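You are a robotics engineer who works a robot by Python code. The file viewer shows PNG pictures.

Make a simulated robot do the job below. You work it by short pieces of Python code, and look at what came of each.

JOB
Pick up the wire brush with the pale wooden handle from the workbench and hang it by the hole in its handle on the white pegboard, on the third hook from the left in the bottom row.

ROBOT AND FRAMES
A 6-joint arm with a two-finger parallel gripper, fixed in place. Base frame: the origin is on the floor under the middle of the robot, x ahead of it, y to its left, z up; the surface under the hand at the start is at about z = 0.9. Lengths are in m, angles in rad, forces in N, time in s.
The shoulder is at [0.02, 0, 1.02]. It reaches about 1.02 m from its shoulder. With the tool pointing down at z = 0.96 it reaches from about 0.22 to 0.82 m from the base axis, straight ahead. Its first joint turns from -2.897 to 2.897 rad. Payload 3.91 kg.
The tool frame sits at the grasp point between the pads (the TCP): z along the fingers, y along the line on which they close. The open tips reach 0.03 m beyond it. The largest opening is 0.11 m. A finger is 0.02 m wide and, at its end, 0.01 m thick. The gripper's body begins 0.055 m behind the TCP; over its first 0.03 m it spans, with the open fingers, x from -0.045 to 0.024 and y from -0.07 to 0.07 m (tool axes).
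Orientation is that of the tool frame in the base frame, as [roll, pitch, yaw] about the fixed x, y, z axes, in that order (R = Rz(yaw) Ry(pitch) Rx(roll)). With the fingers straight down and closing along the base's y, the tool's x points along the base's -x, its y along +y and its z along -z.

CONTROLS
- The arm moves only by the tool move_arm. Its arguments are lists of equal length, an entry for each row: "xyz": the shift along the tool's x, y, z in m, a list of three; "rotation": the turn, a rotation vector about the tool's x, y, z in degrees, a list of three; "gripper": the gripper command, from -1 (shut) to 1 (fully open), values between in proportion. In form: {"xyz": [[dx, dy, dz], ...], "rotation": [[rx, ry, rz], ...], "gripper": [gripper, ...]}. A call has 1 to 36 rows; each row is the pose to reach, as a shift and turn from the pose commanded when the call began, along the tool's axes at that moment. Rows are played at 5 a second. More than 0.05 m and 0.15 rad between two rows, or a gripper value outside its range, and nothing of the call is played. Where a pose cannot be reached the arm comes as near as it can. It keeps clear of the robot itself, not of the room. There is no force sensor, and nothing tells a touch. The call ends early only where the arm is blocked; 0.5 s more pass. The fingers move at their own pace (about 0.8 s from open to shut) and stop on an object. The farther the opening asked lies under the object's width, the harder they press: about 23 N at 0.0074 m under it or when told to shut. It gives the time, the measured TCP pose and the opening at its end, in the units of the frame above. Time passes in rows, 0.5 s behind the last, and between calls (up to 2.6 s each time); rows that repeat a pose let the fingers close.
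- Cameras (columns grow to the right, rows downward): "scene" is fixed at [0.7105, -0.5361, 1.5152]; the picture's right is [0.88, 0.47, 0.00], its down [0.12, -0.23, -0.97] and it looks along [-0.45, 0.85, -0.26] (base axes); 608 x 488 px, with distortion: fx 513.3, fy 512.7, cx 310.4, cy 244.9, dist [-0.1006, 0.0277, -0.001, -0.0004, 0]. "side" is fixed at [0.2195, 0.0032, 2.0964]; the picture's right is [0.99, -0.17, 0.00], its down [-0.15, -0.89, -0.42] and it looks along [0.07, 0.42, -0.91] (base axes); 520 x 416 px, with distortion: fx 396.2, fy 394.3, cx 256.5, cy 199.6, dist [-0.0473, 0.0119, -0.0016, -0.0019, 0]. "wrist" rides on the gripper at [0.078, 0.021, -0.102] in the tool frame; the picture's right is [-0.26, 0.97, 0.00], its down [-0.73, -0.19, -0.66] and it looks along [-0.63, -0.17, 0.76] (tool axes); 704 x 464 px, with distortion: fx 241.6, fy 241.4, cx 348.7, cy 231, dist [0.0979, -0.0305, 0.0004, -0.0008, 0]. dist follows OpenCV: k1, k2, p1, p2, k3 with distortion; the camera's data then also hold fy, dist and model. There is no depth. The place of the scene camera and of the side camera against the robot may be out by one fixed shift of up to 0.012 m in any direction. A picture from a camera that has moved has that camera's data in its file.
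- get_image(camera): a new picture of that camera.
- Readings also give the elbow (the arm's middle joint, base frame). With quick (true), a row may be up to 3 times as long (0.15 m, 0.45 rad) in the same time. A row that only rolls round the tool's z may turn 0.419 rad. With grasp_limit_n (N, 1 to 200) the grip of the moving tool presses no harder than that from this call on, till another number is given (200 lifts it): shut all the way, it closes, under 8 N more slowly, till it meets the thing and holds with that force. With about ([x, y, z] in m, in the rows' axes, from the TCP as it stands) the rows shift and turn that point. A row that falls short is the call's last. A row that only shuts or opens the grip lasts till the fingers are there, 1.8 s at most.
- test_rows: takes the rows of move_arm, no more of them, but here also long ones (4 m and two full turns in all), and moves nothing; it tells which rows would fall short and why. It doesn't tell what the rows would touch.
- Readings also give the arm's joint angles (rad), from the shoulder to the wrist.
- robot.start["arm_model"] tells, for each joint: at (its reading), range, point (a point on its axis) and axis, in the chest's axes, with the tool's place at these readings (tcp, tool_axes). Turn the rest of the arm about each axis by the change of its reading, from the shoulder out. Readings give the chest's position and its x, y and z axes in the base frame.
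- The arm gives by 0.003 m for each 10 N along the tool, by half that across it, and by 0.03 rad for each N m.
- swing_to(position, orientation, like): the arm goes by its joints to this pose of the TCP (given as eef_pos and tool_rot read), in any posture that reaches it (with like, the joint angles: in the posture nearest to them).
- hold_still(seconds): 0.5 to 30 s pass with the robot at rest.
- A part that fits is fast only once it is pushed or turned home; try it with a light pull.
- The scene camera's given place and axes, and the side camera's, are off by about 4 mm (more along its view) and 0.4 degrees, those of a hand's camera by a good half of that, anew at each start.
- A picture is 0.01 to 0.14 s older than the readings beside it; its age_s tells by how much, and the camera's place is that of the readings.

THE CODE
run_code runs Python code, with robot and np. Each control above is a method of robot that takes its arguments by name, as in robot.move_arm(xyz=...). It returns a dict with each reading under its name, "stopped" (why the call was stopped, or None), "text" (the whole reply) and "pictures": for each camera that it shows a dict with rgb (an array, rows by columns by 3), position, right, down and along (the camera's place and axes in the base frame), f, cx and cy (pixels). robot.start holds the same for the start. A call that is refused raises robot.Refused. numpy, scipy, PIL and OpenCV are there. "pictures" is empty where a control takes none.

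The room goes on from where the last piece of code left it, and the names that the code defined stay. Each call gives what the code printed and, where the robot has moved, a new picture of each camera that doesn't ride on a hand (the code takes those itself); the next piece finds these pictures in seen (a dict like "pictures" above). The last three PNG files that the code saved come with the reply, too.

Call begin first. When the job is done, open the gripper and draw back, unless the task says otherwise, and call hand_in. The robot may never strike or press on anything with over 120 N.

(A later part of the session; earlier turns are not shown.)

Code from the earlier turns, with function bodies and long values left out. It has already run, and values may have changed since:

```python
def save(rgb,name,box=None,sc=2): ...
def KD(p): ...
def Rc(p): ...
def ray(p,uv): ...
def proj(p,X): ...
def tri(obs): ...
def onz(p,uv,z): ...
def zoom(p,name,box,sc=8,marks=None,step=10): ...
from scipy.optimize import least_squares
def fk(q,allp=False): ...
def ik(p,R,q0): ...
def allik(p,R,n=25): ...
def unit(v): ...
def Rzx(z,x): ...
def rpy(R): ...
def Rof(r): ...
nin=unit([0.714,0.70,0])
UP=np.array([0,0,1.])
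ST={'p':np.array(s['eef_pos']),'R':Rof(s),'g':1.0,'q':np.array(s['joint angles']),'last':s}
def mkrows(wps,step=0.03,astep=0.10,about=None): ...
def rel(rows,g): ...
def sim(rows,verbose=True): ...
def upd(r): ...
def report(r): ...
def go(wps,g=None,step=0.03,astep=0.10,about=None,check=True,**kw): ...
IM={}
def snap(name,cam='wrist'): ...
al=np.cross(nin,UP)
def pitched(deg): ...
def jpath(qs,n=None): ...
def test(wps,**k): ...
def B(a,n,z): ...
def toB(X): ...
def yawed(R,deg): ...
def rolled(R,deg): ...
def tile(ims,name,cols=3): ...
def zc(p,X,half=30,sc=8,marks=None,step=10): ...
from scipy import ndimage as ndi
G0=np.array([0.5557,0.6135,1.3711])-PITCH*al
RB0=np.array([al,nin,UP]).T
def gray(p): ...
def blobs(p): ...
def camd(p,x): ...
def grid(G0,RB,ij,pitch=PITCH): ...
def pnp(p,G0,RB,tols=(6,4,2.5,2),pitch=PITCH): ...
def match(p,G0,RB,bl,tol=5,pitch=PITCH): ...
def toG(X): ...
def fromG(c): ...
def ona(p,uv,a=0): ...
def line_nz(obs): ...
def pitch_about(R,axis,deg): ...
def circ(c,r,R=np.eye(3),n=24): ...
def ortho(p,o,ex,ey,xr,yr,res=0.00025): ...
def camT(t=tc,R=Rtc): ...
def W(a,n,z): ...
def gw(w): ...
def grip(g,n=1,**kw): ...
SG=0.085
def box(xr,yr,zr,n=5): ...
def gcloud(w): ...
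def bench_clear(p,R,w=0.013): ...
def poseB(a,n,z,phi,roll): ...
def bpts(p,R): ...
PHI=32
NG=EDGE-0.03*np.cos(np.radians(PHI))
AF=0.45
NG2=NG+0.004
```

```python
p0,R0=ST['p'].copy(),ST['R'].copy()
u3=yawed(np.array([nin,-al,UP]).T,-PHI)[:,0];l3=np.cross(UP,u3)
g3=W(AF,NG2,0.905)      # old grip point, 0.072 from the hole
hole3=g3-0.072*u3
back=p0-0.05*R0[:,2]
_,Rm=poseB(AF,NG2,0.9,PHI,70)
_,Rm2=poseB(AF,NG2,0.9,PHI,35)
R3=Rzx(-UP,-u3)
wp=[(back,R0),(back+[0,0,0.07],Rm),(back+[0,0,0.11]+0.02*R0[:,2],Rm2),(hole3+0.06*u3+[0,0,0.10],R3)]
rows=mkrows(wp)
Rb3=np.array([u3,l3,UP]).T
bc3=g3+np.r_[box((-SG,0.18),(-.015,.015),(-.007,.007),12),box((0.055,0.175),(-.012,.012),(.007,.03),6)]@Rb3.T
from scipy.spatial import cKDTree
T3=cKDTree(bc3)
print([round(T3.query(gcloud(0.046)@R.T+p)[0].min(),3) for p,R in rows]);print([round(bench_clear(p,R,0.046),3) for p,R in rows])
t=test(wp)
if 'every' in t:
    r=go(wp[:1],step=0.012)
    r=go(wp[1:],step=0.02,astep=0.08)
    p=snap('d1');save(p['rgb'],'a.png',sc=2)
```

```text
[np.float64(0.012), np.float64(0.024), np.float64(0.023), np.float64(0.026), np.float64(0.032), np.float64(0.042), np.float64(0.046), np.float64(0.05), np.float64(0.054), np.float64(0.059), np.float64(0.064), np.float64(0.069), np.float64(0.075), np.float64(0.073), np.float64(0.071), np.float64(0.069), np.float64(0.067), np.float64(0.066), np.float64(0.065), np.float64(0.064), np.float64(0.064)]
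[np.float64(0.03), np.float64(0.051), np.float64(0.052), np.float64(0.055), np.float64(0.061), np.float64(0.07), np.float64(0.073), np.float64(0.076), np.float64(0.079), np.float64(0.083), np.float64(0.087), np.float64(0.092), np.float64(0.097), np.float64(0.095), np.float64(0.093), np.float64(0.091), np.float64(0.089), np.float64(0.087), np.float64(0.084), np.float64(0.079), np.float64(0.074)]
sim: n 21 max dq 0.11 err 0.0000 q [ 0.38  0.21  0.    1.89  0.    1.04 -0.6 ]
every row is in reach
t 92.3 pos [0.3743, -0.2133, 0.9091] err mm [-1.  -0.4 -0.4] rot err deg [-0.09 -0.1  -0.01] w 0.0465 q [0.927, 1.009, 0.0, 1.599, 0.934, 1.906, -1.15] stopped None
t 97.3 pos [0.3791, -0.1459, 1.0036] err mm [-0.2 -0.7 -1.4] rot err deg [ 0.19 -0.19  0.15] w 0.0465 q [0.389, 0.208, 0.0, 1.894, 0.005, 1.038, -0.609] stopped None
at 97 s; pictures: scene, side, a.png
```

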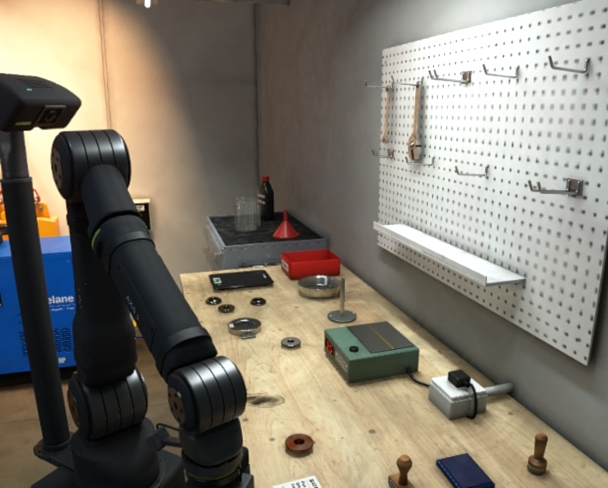

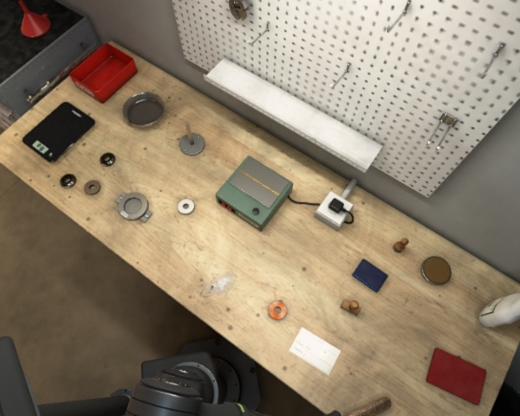

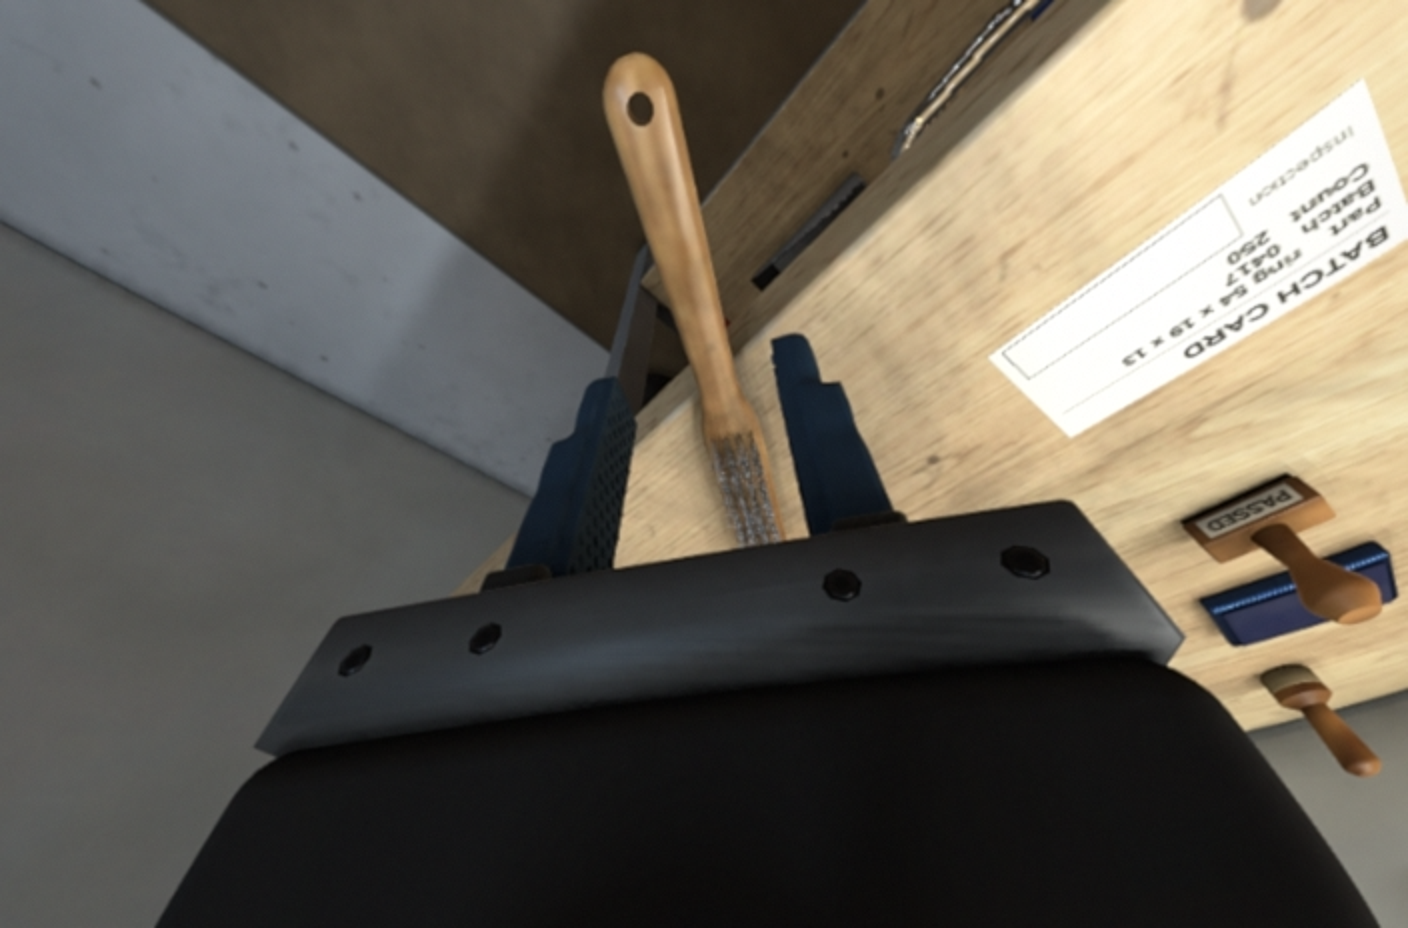

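```python
r=go([(hole3+0.05*u3+0.05*l3+[0,0,0.06],R3)],g=gw(0.05),step=0.02);p=snap('d2')
r=go([(hole3+0.02*u3-0.08*l3+[0,0,0.06],R3)],step=0.02);p=snap('d3')
r=go([(hole3+0.06*u3+[0,0,0.055],R3)],step=0.02);p=snap('d4')
tile([zc(IM[k],hole3+[0,0,0.005],30,8) for k in('d1','d2','d3','d4')],'a.png',4)
tile([ortho(IM[k],hole3,u3,l3,(-0.03,0.2),(-0.025,0.025),0.00015) for k in('d1','d2','d3','d4')],'b.png',1)
```

```text
t 98.5 pos [0.3595, -0.0984, 0.9632] err mm [ 0.8  0.1 -1.8] rot err deg [ 0.08 -0.22  0.03] w 0.0504 q [0.283, 0.201, 0.0, 2.03, 0.003, 0.909, -0.503] stopped None
t 100.3 pos [0.3572, -0.2328, 0.9641] err mm [-0.2 -0.9 -0.9] rot err deg [ 0.39 -0.27 -0.02] w 0.0504 q [0.606, 0.319, 0.0, 1.878, 0.009, 0.944, -0.829] stopped None
t 101.7 pos [0.379, -0.1457, 0.9592] err mm [-0.3 -0.5 -0.8] rot err deg [-0.15 -0.03  0.03] w 0.0504 q [0.384, 0.279, 0.0, 1.944, -0.002, 0.915, -0.6] stopped None
at 102 s; pictures: scene, side, a.png, b.png
```

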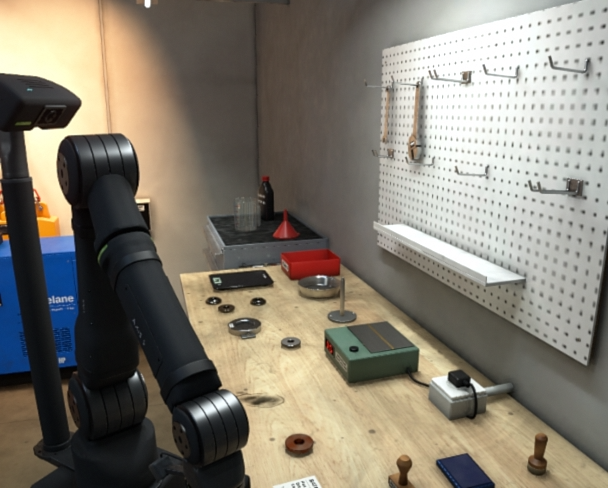

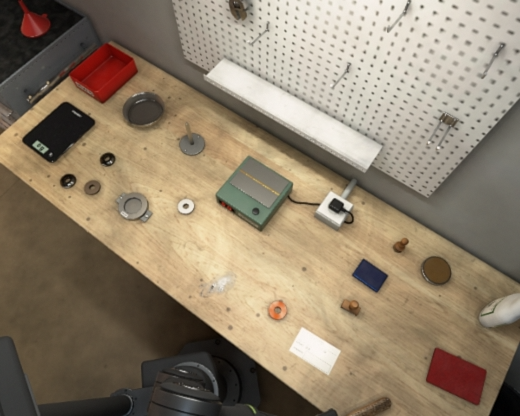

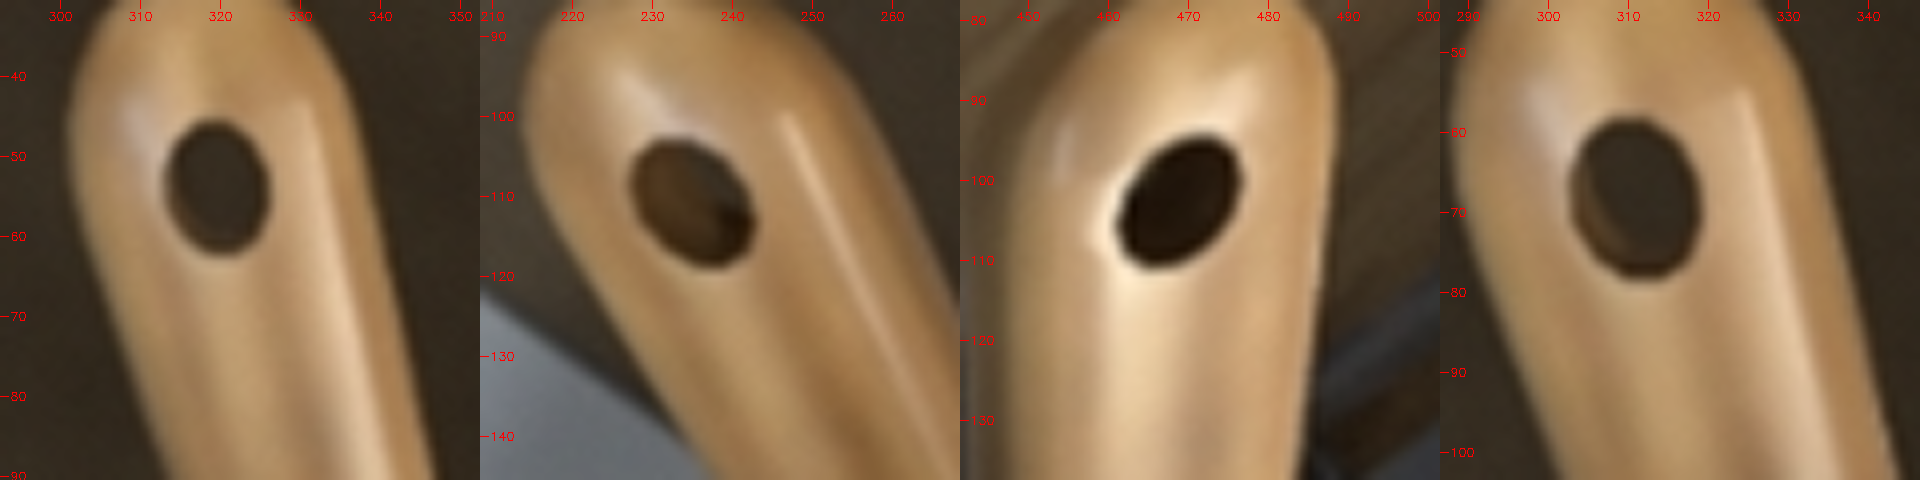

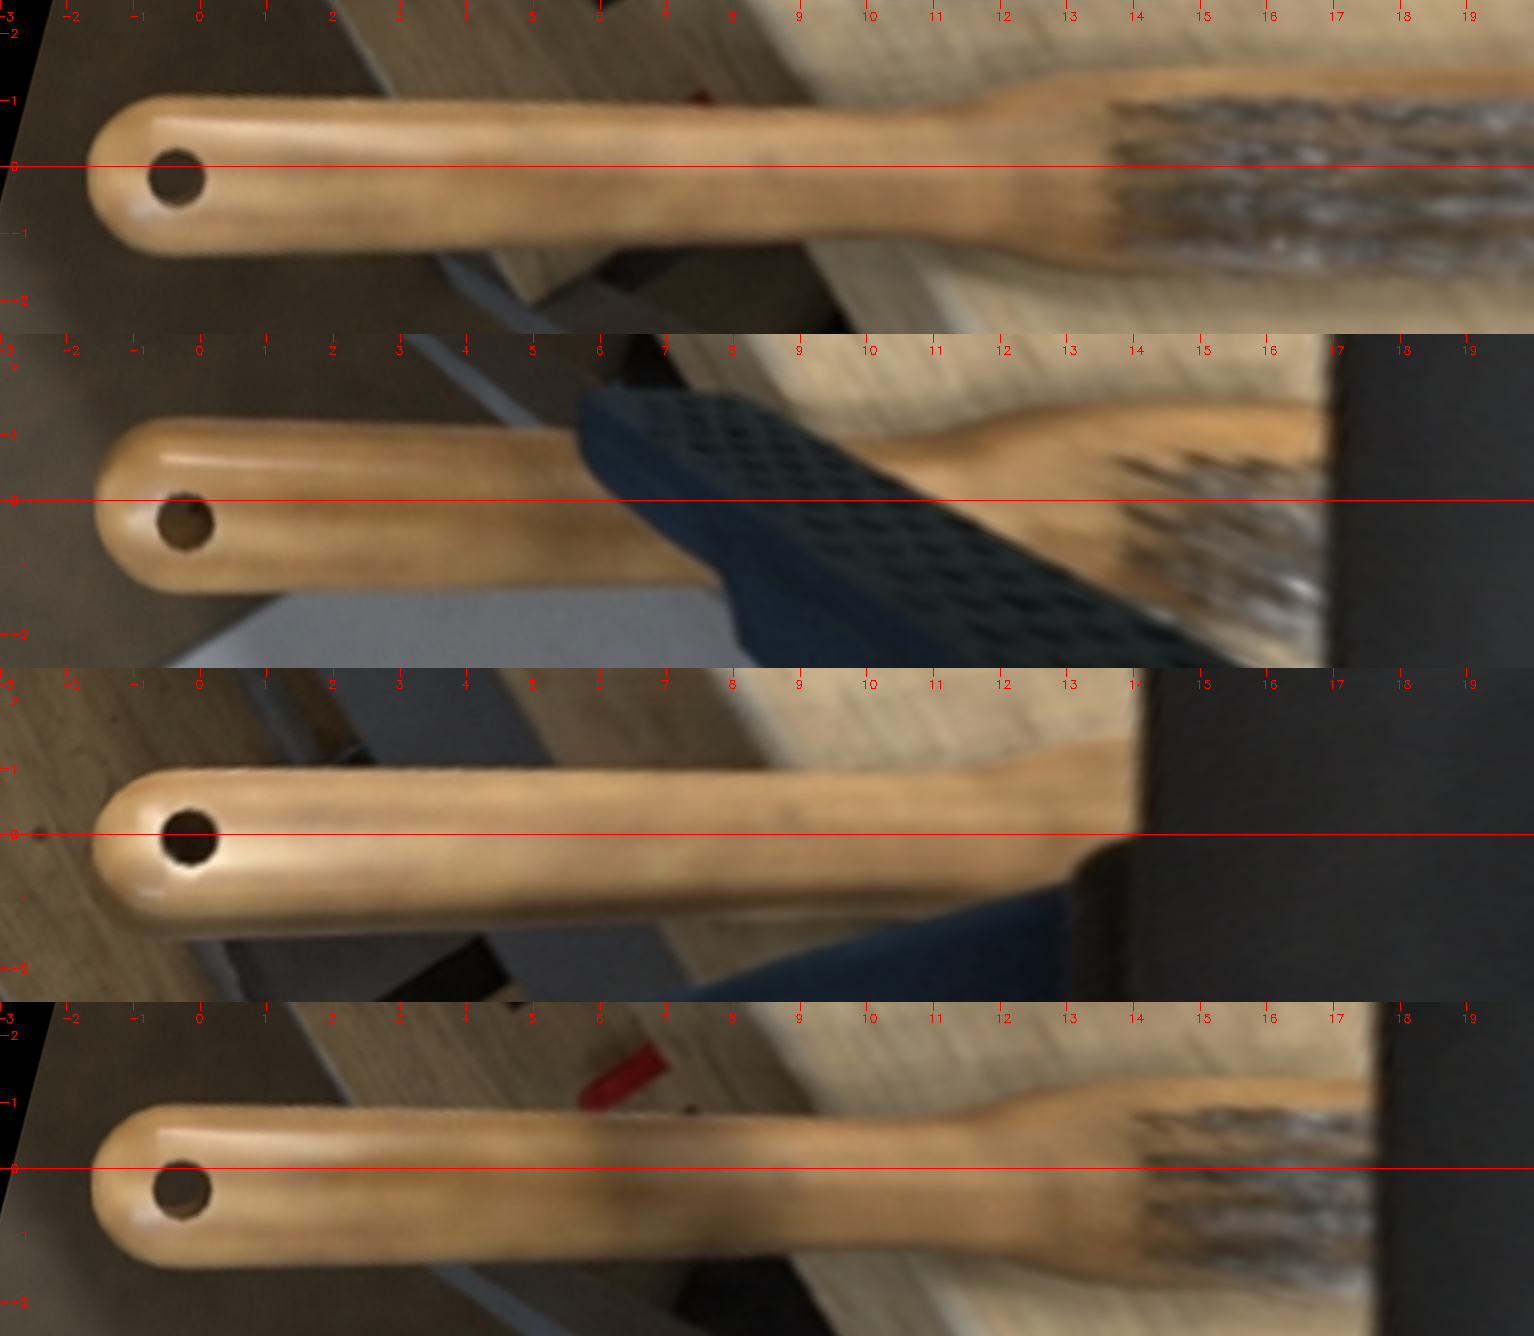

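```python
hob3={'d1':(319.6,54.1),'d2':(235.1,110.9),'d3':(469,102.6),'d4':(311,68.5)}
Xh3,e=tri([(IM[k],v) for k,v in hob3.items()]);print(Xh3,(Xh3-hole3)@Rb3,e)
pg3=hole3+0.0565*u3-0.0012*l3;pg3[2]=0.9155
EDGE=-0.6245
print(bench_clear(pg3,R3,0.036))
r=go([(pg3+[0,0,0.03],R3)],g=gw(0.036),step=0.01)
r=go([(pg3+[0,0,0.012],R3)],step=0.005)
p=snap('d5');save(p['rgb'],'a.png',sc=2)
```

```text
[ 0.3178 -0.1605  0.9087] [-0.0033 -0.0017  0.0037] [array([-0.4,  1.5]), array([-0.9, -0.5]), array([-0. , -0.3]), array([ 1.4, -0.7])]
0.007427068383005204
t 102.7 pos [0.3746, -0.1462, 0.9454] err mm [-1.5  0.9 -0.1] rot err deg [-0.15 -0.03  0.03] w 0.0362 q [0.393, 0.302, 0.0, 1.965, 0.0, 0.873, -0.609] stopped None
t 103.8 pos [0.3774, -0.1475, 0.9262] err mm [ 1.3 -0.4 -1.3] rot err deg [-0.1   0.04  0.03] w 0.0362 q [0.391, 0.342, 0.0, 1.976, 0.0, 0.824, -0.607] stopped None
at 104 s; pictures: scene, side, a.png
```

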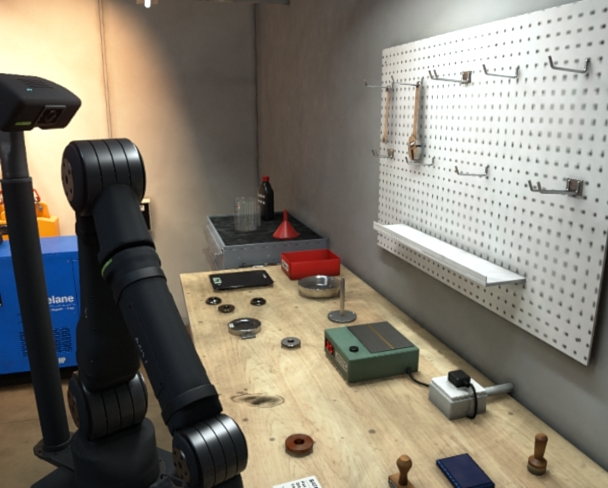

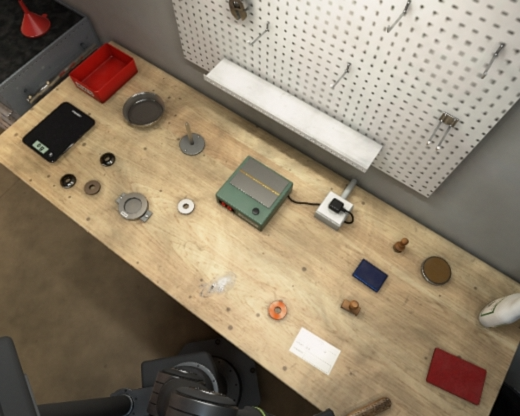

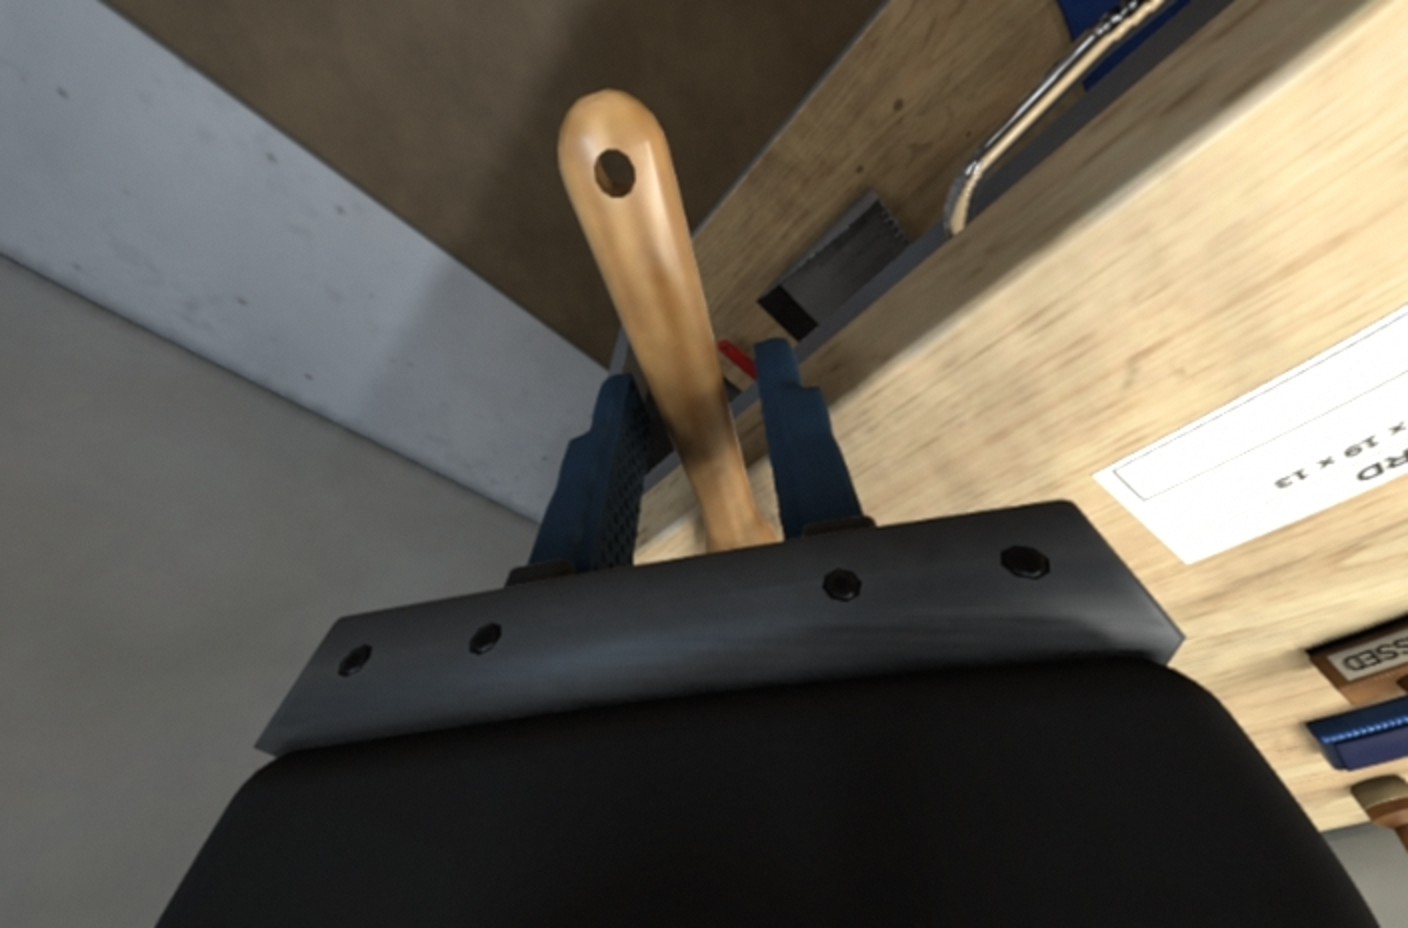

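```python
r=go([(pg3,R3)],step=0.004)
p=snap('d6')
r=grip(gw(0.025),2)
r=grip(-1,4)
p=snap('d7')
r=go([(pg3+[0,0,0.025],R3)],step=0.005)
p=snap('d8')
r=go([(pg3+[0,0,0.03]+0.10*nin,R3)],step=0.01)
r=robot.hold_still(seconds=2);upd(r);report(r)
p=snap('d9')
tile([zoom(IM[k],None,(260,30,400,280),3.4,step=20) for k in('d6','d7','d8','d9')],'a.png',4)
```

```text
t 105.0 pos [0.3771, -0.1477, 0.9151] err mm [ 1.  -0.6 -0.4] rot err deg [-0.15 -0.03  0.03] w 0.0362 q [0.389, 0.367, 0.0, 1.986, 0.0, 0.787, -0.607] stopped None
t 106.0 pos [0.3772, -0.1478, 0.9149] err mm [ 1.1 -0.7 -0.6] rot err deg [-0.15 -0.03  0.03] w 0.0252 q [0.391, 0.368, 0.0, 1.986, 0.0, 0.785, -0.607] stopped None
t 107.2 pos [0.3772, -0.1477, 0.9149] err mm [ 1.1 -0.6 -0.6] rot err deg [-0.15 -0.03  0.15] w 0.0203 q [0.389, 0.368, 0.0, 1.986, 0.0, 0.785, -0.607] stopped None
t 108.7 pos [0.3762, -0.1473, 0.9397] err mm [ 0.1 -0.2 -0.8] rot err deg [-0.16  0.02 -0.08] w 0.0204 q [0.391, 0.316, 0.0, 1.963, -0.003, 0.862, -0.607] stopped None
t 111.3 pos [0.4481, -0.0752, 0.9453] err mm [ 0.6  1.9 -0.2] rot err deg [0.03 0.01 0.15] w 0.0204 q [0.175, 0.4, 0.0, 1.827, 0.0, 0.913, -0.393] stopped None
t 113.3 pos [0.4479, -0.0752, 0.945] err mm [ 0.4  1.9 -0.5] rot err deg [0.03 0.01 0.03] w 0.0204 q [0.176, 0.401, 0.0, 1.827, 0.002, 0.911, -0.393] stopped None
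at 113 s; pictures: scene, side, a.png
```

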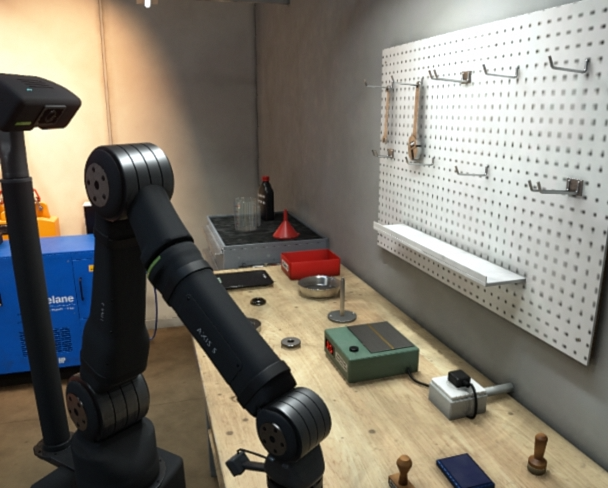

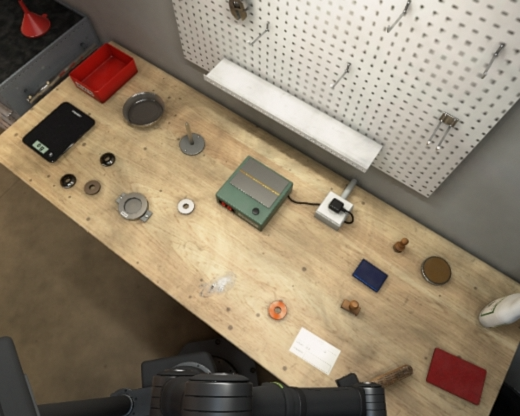

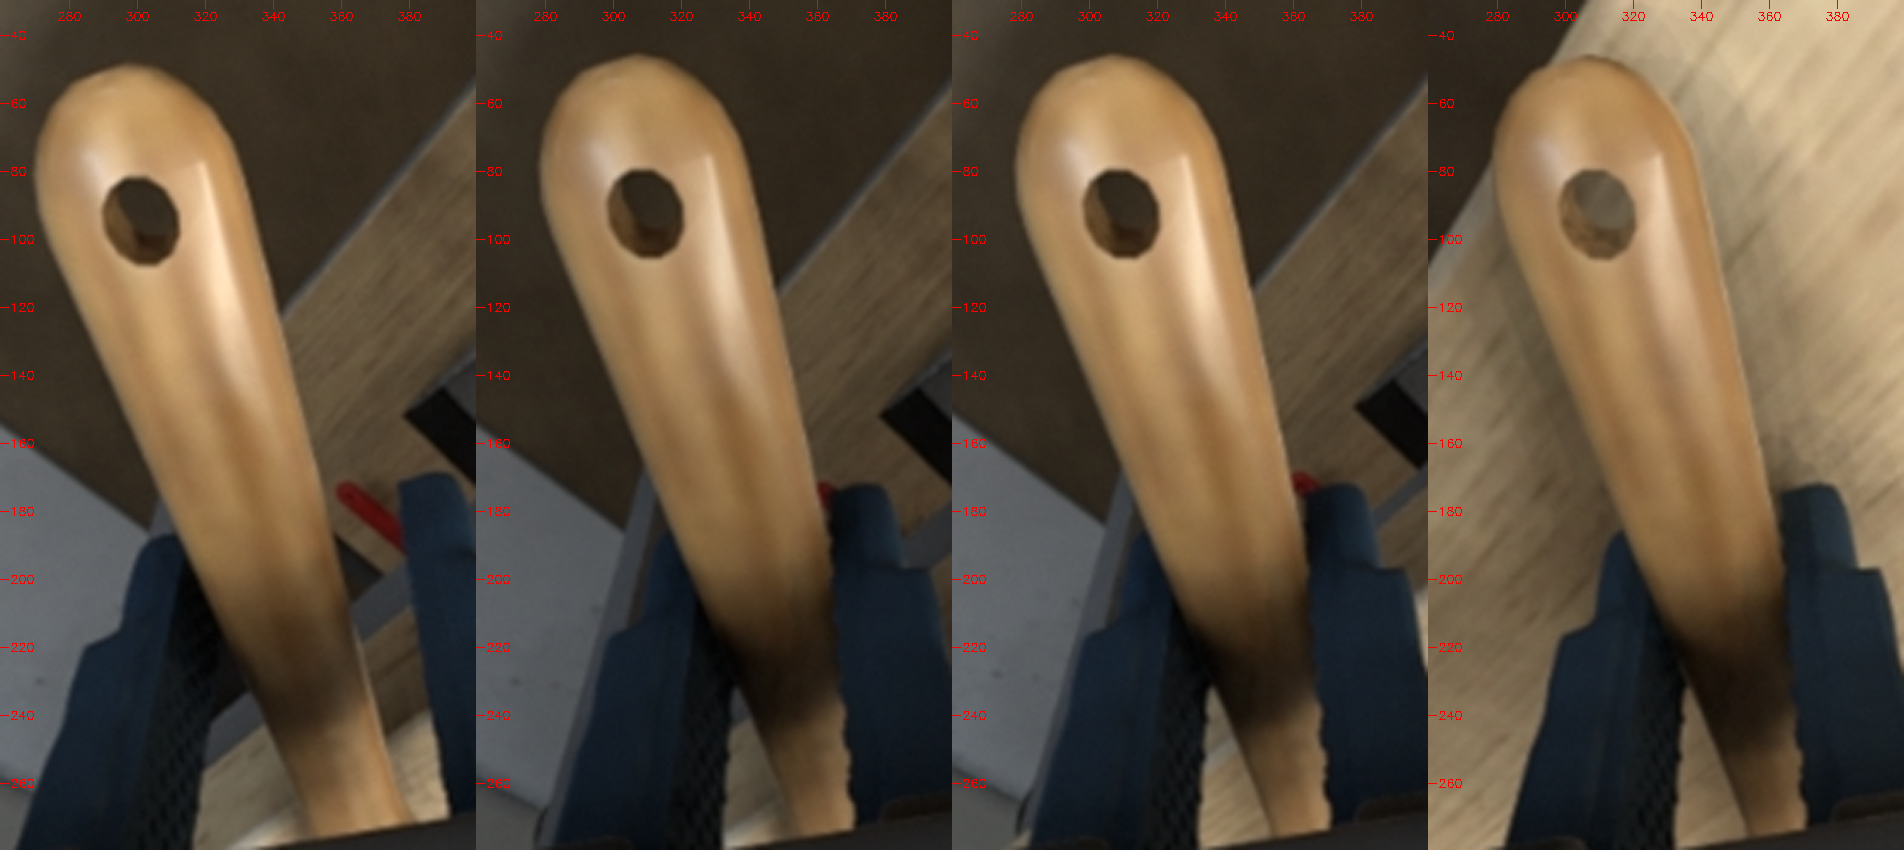

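```python
def rim(p,c,rmax=16,n=48):
    rgb=np.asarray(p['rgb']).astype(float);g=rgb[...,0]
    out=[]
    for th in np.linspace(0,2*np.pi,n,endpoint=False):
        rr=np.arange(3,rmax,0.1);xs=c[0]+rr*np.cos(th);ys=c[1]+rr*np.sin(th)
        v=ndi.map_coordinates(g,[ys,xs],order=3);d=ndi.gaussian_filter1d(v,4,order=1);k=np.argmax(d)
        out.append((xs[k],ys[k]))
    return np.array(out)
def fitrim(p,pts,z):
    P=np.array([onz(p,uv,z) for uv in pts])[:,:2]
    r=least_squares(lambda x:np.linalg.norm(P-x[:2],axis=1)-x[2],np.r_[P.mean(0),0.004],loss='soft_l1',f_scale=0.0002)
    return r.x,np.std(r.fun)
hob3.update({'d5':(307.5,86),'d6':(301,94.5)})
RIM={}
for k,v in hob3.items():
    RIM[k]=rim(IM[k],v);x,e=fitrim(IM[k],RIM[k],0.9087);print(k,np.round(x*1e3,2),round(e*1e3,2),'camz',IM[k]['position'][2])
CT=camT()
for k in ('d7','d8'):
    RIM[k]=rim(IM[k],(309.6,92.5))
    for z in (0.0055,0.0065,0.0075):
        x,e=fitrim(CT,RIM[k],z);print(k,z,np.round(x*1e3,2),round(e*1e3,2))
im=zc(IM['d9'],(309,92),20,20,RIM['d8']);im2=zc(IM['d8'],(309,92),20,20,RIM['d8']);tile([im,im2],'a.png',2)
```

```text
d1 [ 317.18 -160.11    4.25] 0.05 camz 1.1066
d2 [ 318.18 -160.08    4.24] 0.07 camz 1.0646
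d3 [ 318.18 -160.46    4.15] 0.07 camz 1.0658
d4 [ 318.17 -161.27    4.32] 0.05 camz 1.0638
d5 [ 317.11 -161.77    4.3 ] 0.05 camz 1.0286
d6 [ 317.97 -162.48    4.33] 0.04 camz 1.0159
d7 0.0055 [58.93  0.4   4.31] 0.04
d7 0.0065 [58.76  0.21  4.35] 0.04
d7 0.0075 [58.59  0.02  4.39] 0.04
d8 0.0055 [58.92  0.38  4.31] 0.04
d8 0.0065 [58.75  0.19  4.35] 0.04
d8 0.0075 [58.58 -0.    4.39] 0.04
at 113 s; pictures: a.png
```

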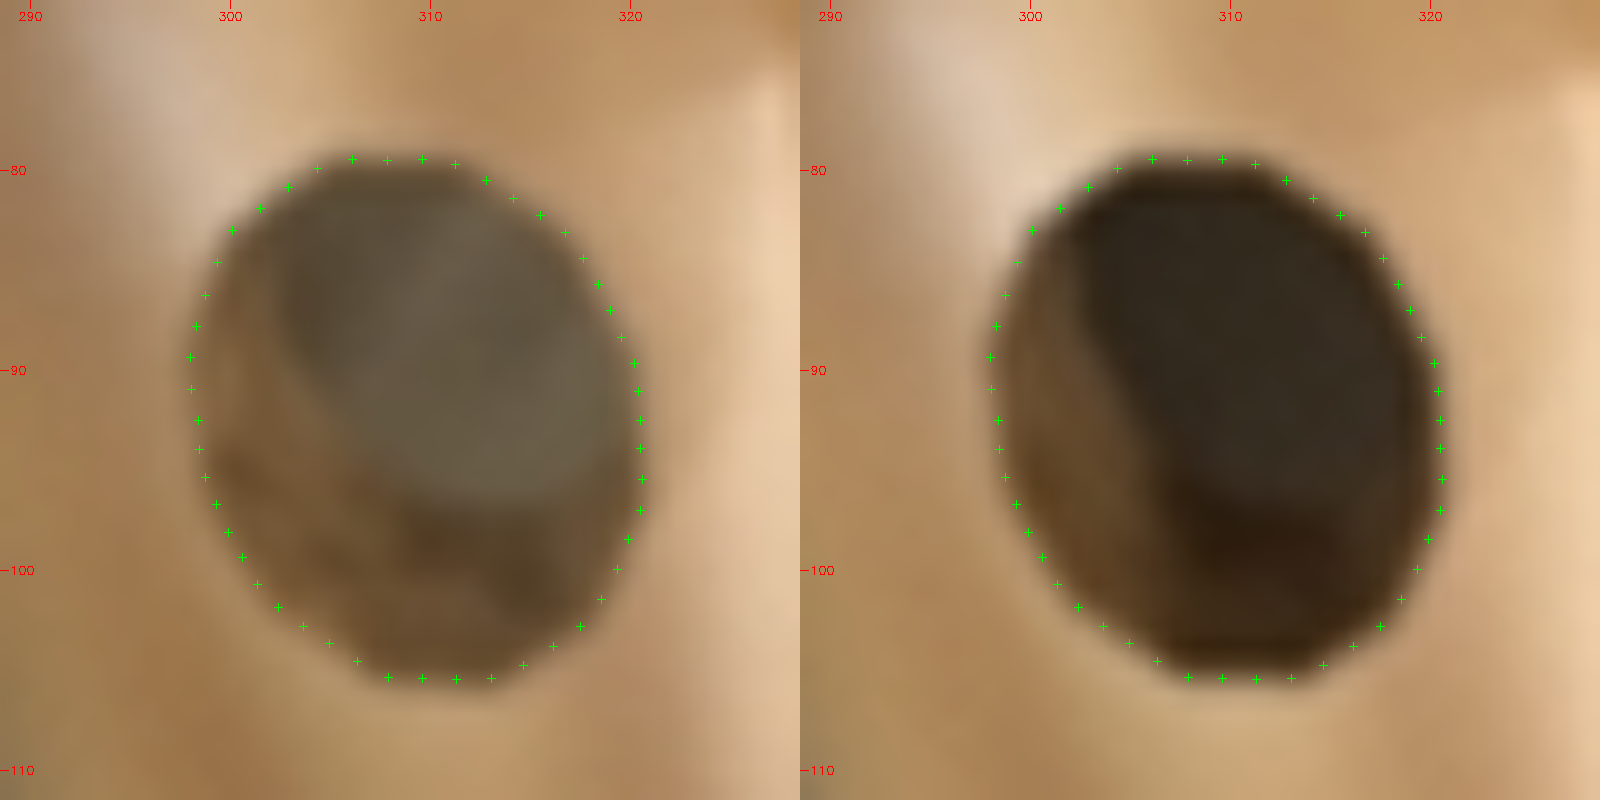

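```python
for t_ in (0.012,0.013):
    print('far rim',t_,[np.round(onz(CT,uv,0.0058+t_)*1e3,1) for uv in ((313,96.8),(302.3,85),(305,92),(309,95.8),(317,96.2))])
far=np.array([onz(CT,uv,0.0058+0.0125)[:2] for uv in ((313,96.8),(302.3,85),(305,92),(309,95.8),(317,96.2),(302,82))])
print('far centre',least_squares(lambda x:np.linalg.norm(far-x,axis=1)-0.0043,[0.059,0]).x)
# refined board axes (yaw +0.5 deg)
RB1=yawed(RB0,0.5);alB,ninB=RB1[:,0],RB1[:,1]
TIP=np.array([-0.0002,-0.0832,0.0283]);BEND=np.array([-0.0002,-0.0752,0.0105]);BASE=np.array([0,-0.0065,0.0069])
def fG(c): return G0+RB1@np.array(c)
def tG(X): return (np.array(X)-G0)@RB1
HN=np.array([0.0589,0.0003,0.0058]);TH=0.0125
HC=HN+[0,0,TH/2];HF=HN+[0,0,TH]
def Rh(lean,roll=8):
    z=ninB*np.cos(np.radians(lean))-UP*np.sin(np.radians(lean));return rolled(Rzx(z,UP),roll)
def hp(c,lean,roll=8):
    R=Rh(lean,roll);return fG(c)-R@HC,R
bt=np.r_[box((-0.193,0.073),(-.015,.015),(0.002,0.018),8),box((-0.183,-0.07),(-.012,.012),(-0.024,0.002),5)]
pre=hp(TIP+[0,-0.06,0.02],58)
qpre,e=ik(*pre,[-0.96,0.56,0,0.59,-0.11,1.39,-2.71]);print(qpre,e)
def topR(az): return Rzx(-UP,[np.cos(np.radians(az)),np.sin(np.radians(az)),0])
wpA=[(W(0.44,-0.54,1.04),R3),(W(0.30,-0.47,1.04),topR(235)),(W(0.12,-0.42,1.04),topR(300)),(W(0.03,-0.36,1.06),topR(350)),(W(0.0,-0.30,1.14),topR(375))]
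ST0=dict(ST);qq,_,_=sim(mkrows(wpA));ST['q']=qq
wpB=jpath([qpre]);ST.update(ST0)
for p_,R_ in mkrows(wpA+wpB)[::4]:
    P=toG(bt@R_.T+p_);Pg=toG(gcloud(0.02)@R_.T+p_)
    print(np.round(toG(p_),3),'brush n max %.3f min %.3f zmin %.3f'%(P[:,1].max(),P[:,1].min(),P[:,2].min()+G0[2]),'grip n max %.3f'%Pg[:,1].max())
t=test(wpA+wpB)
```

```text
far rim 0.012 [array([55.1, -1. , 17.8]), array([60.3, -3.8, 17.8]), array([57.6, -3.7, 17.8]), array([55.9, -2.6, 17.8]), array([54.9,  0.7, 17.8])]
far rim 0.013 [array([55. , -1.2, 18.8]), array([60.1, -4. , 18.8]), array([57.5, -3.9, 18.8]), array([55.7, -2.7, 18.8]), array([54.7,  0.6, 18.8])]
far centre [0.0591 0.0002]
[-0.961   0.4212  0.      0.6714 -0.0936  1.4978 -2.8448] 1.002708989181349e-11
sim: n 38 max dq 0.08 err 0.0000 q [-0.95  0.38  0.    1.31 -0.    1.45 -2.46]
[ 0.442 -0.556 -0.402] brush n max -0.384 min -0.625 zmin 0.951 grip n max -0.472
[ 0.422 -0.531 -0.331] brush n max -0.352 min -0.603 zmin 1.022 grip n max -0.451
[ 0.352 -0.496 -0.331] brush n max -0.303 min -0.570 zmin 1.022 grip n max -0.431
[ 0.285 -0.466 -0.331] brush n max -0.276 min -0.540 zmin 1.022 grip n max -0.392
[ 0.225 -0.449 -0.331] brush n max -0.287 min -0.516 zmin 1.022 grip n max -0.363
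[ 0.165 -0.432 -0.331] brush n max -0.321 min -0.483 zmin 1.022 grip n max -0.344
[ 0.11  -0.413 -0.329] brush n max -0.369 min -0.439 zmin 1.024 grip n max -0.336
[ 0.07  -0.387 -0.32 ] brush n max -0.355 min -0.446 zmin 1.033 grip n max -0.306
[ 0.03  -0.36  -0.311] brush n max -0.305 min -0.484 zmin 1.042 grip n max -0.271
[ 0.006 -0.312 -0.247] brush n max -0.243 min -0.480 zmin 1.106 grip n max -0.216
[-0.005 -0.254 -0.159] brush n max -0.178 min -0.435 zmin 1.164 grip n max -0.163
[-0.008 -0.213 -0.054] brush n max -0.137 min -0.389 zmin 1.228 grip n max -0.142
sim: n 48 max dq 0.08 err 0.0000 q [-0.96  0.42  0.    0.67 -0.09  1.5  -2.84]
would fall short: row 29, 30, 31, 32, 33, 34, 35, 36 (row 29: joint 6 at its end (1 is at the shoulder); short by 0.006 m and 0.768 rad; another posture of the arm reaches the last pose)
at 113 s; pictures: scene, side
```

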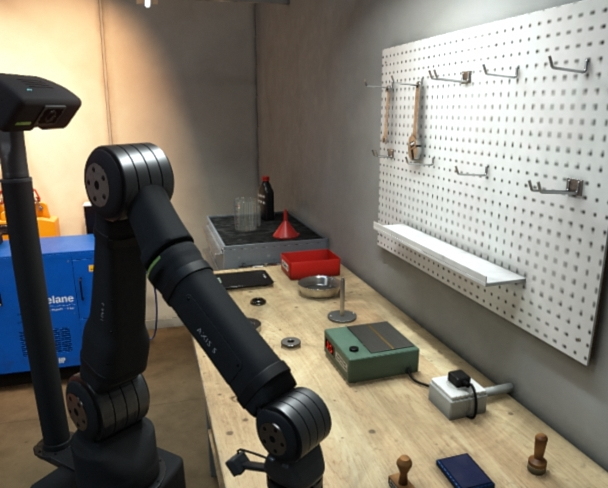

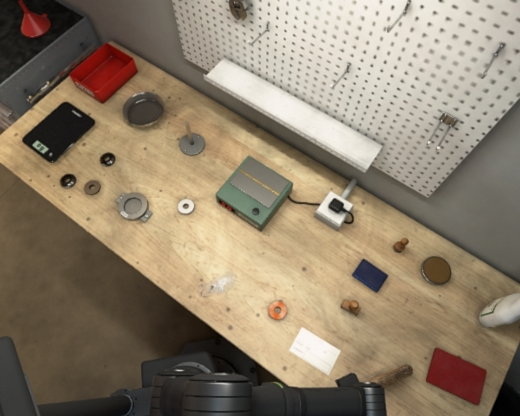

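```python
def held(r): return 0.0185<r['grip_width']<0.0225 and not r['stopped']
for wp in wpA:
    t=test([wp])
    if 'every' not in t: break
    r=go([wp],step=0.012,astep=0.05)
    if not held(r): print('LOST');break
p=snap('e1');save(p['rgb'],'a.png',sc=1.5)
```

```text
sim: n 4 max dq 0.07 err 0.0000 q [ 0.14  0.28  0.    1.69  0.    1.16 -0.35]
every row is in reach
t 115.6 pos [0.4595, -0.0593, 1.0397] err mm [-0.9  1.3 -0.3] rot err deg [ 0.06 -0.1   0.03] w 0.0204 q [0.136, 0.284, 0.0, 1.696, 0.0, 1.159, -0.354] stopped None
sim: n 8 max dq 0.05 err 0.0000 q [-0.22  0.19  0.    1.81  0.    1.14 -0.74]
every row is in reach
t 119.0 pos [0.4122, 0.0879, 1.0386] err mm [-0.1 -0.5 -1.4] rot err deg [0.07 0.2  0.04] w 0.0204 q [-0.218, 0.192, 0.0, 1.806, 0.003, 1.143, -0.742] stopped None
sim: n 12 max dq 0.06 err 0.0000 q [-0.7   0.17  0.    1.83 -0.    1.14 -1.4 ]
every row is in reach
t 124.0 pos [0.3207, 0.2515, 1.0404] err mm [-1.3 -0.4  0.4] rot err deg [ 0.17 -0.07  0.13] w 0.0203 q [-0.695, 0.169, 0.0, 1.831, 0.002, 1.14, -1.403] stopped None
sim: n 9 max dq 0.08 err 0.0000 q [-0.9   0.29  0.    1.63 -0.    1.22 -2.06]
every row is in reach
t 128.1 pos [0.3027, 0.3572, 1.0601] err mm [ 0.8 -1.   0.1] rot err deg [ 0.19 -0.09 -0.2 ] w 0.0203 q [-0.904, 0.288, 0.0, 1.635, 0.0, 1.216, -2.058] stopped None
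sim: n 5 max dq 0.08 err 0.0000 q [-0.95  0.38  0.    1.31 -0.    1.45 -2.46]
every row is in reach
t 130.4 pos [0.324, 0.422, 1.1396] err mm [ 0.3  0.4 -0.4] rot err deg [-0.01  0.17  0.01] w 0.0203 q [-0.948, 0.377, 0.0, 1.314, 0.002, 1.454, -2.456] stopped None
at 130 s; pictures: scene, side, a.png
```

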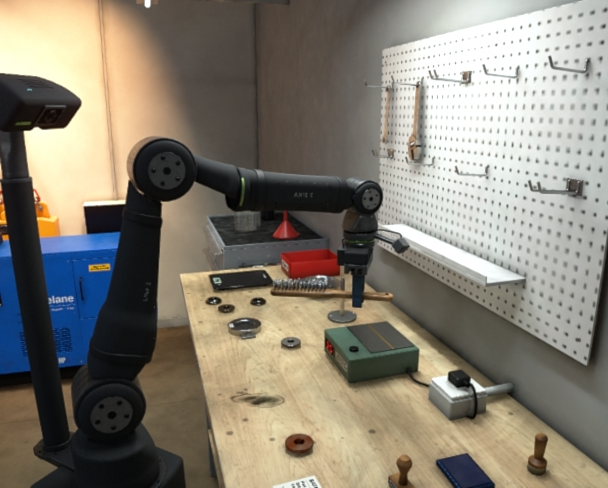

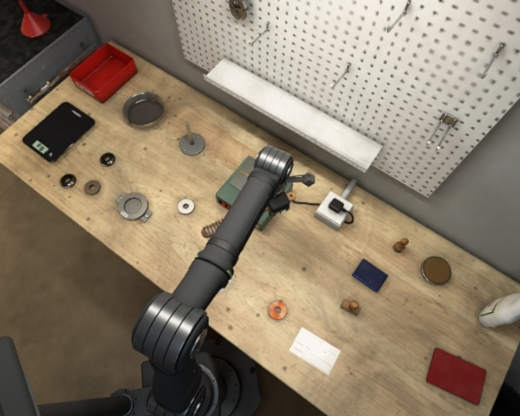

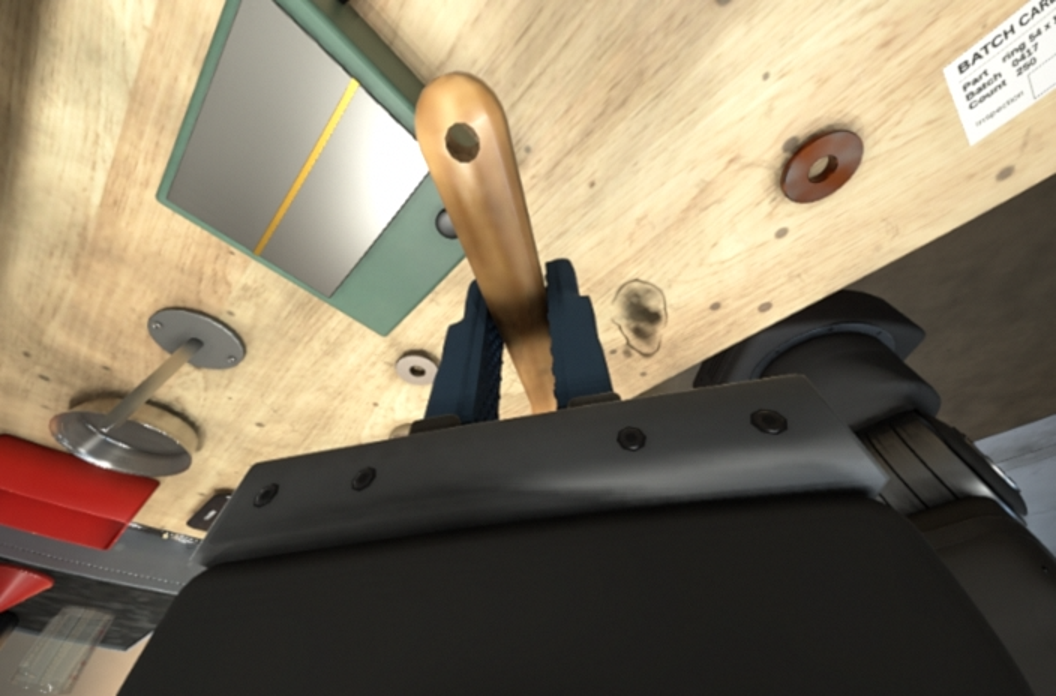

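```python
def rim2(p,c,n=48):
    g=np.asarray(p['rgb']).astype(float);out=[]
    ch=g[...,0]-g[...,2]*0.0
    base=RIM['d8']-RIM['d8'].mean(0)
    for b in base:
        L=np.linalg.norm(b);d_=b/L;rr=np.arange(L-3,L+3,0.05);xs=c[0]+rr*d_[0];ys=c[1]+rr*d_[1]
        v=np.array([ndi.map_coordinates(g[...,i],[ys,xs],order=1) for i in range(3)])
        d=np.linalg.norm(ndi.gaussian_filter1d(v,10,order=1,axis=1),axis=0);k=np.argmax(d);out.append((xs[k],ys[k]))
    return np.array(out)
def holefit(p,c=(309,93.5),z=0.0058):
    pts=rim2(p,c);pts=rim2(p,pts.mean(0));x,e=fitrim(CT,pts,z);return x,e,pts
for k in ('d7','d8','d9','e1'):
    x,e,pts=holefit(IM[k]);print(k,np.round(pts.mean(0),2),np.round(x*1e3,2),round(e*1e3,2))
tile([zoom(IM[k],None,(260,30,400,280),4,step=20) for k in('d8','d9','e1')],'a.png',3)
Se=seen['scene'];zoom(Se,'b.png',(260,260,400,320),10,marks=proj(Se,np.array([[0.072,0,.012],[0.0589,0,.0058],[-0.192,0,.008],[0,0,.03]])@ST['R'].T+ST['p']));
```

```text
d7 [309.47  92.73] [58.87  0.35  4.32] 0.05
d8 [309.43  92.76] [58.86  0.33  4.32] 0.05
d9 [309.42  92.83] [58.83  0.31  4.36] 0.05
e1 [308.18  94.37] [58.32 -0.51  4.41] 0.04
at 130 s; pictures: a.png, b.png
```

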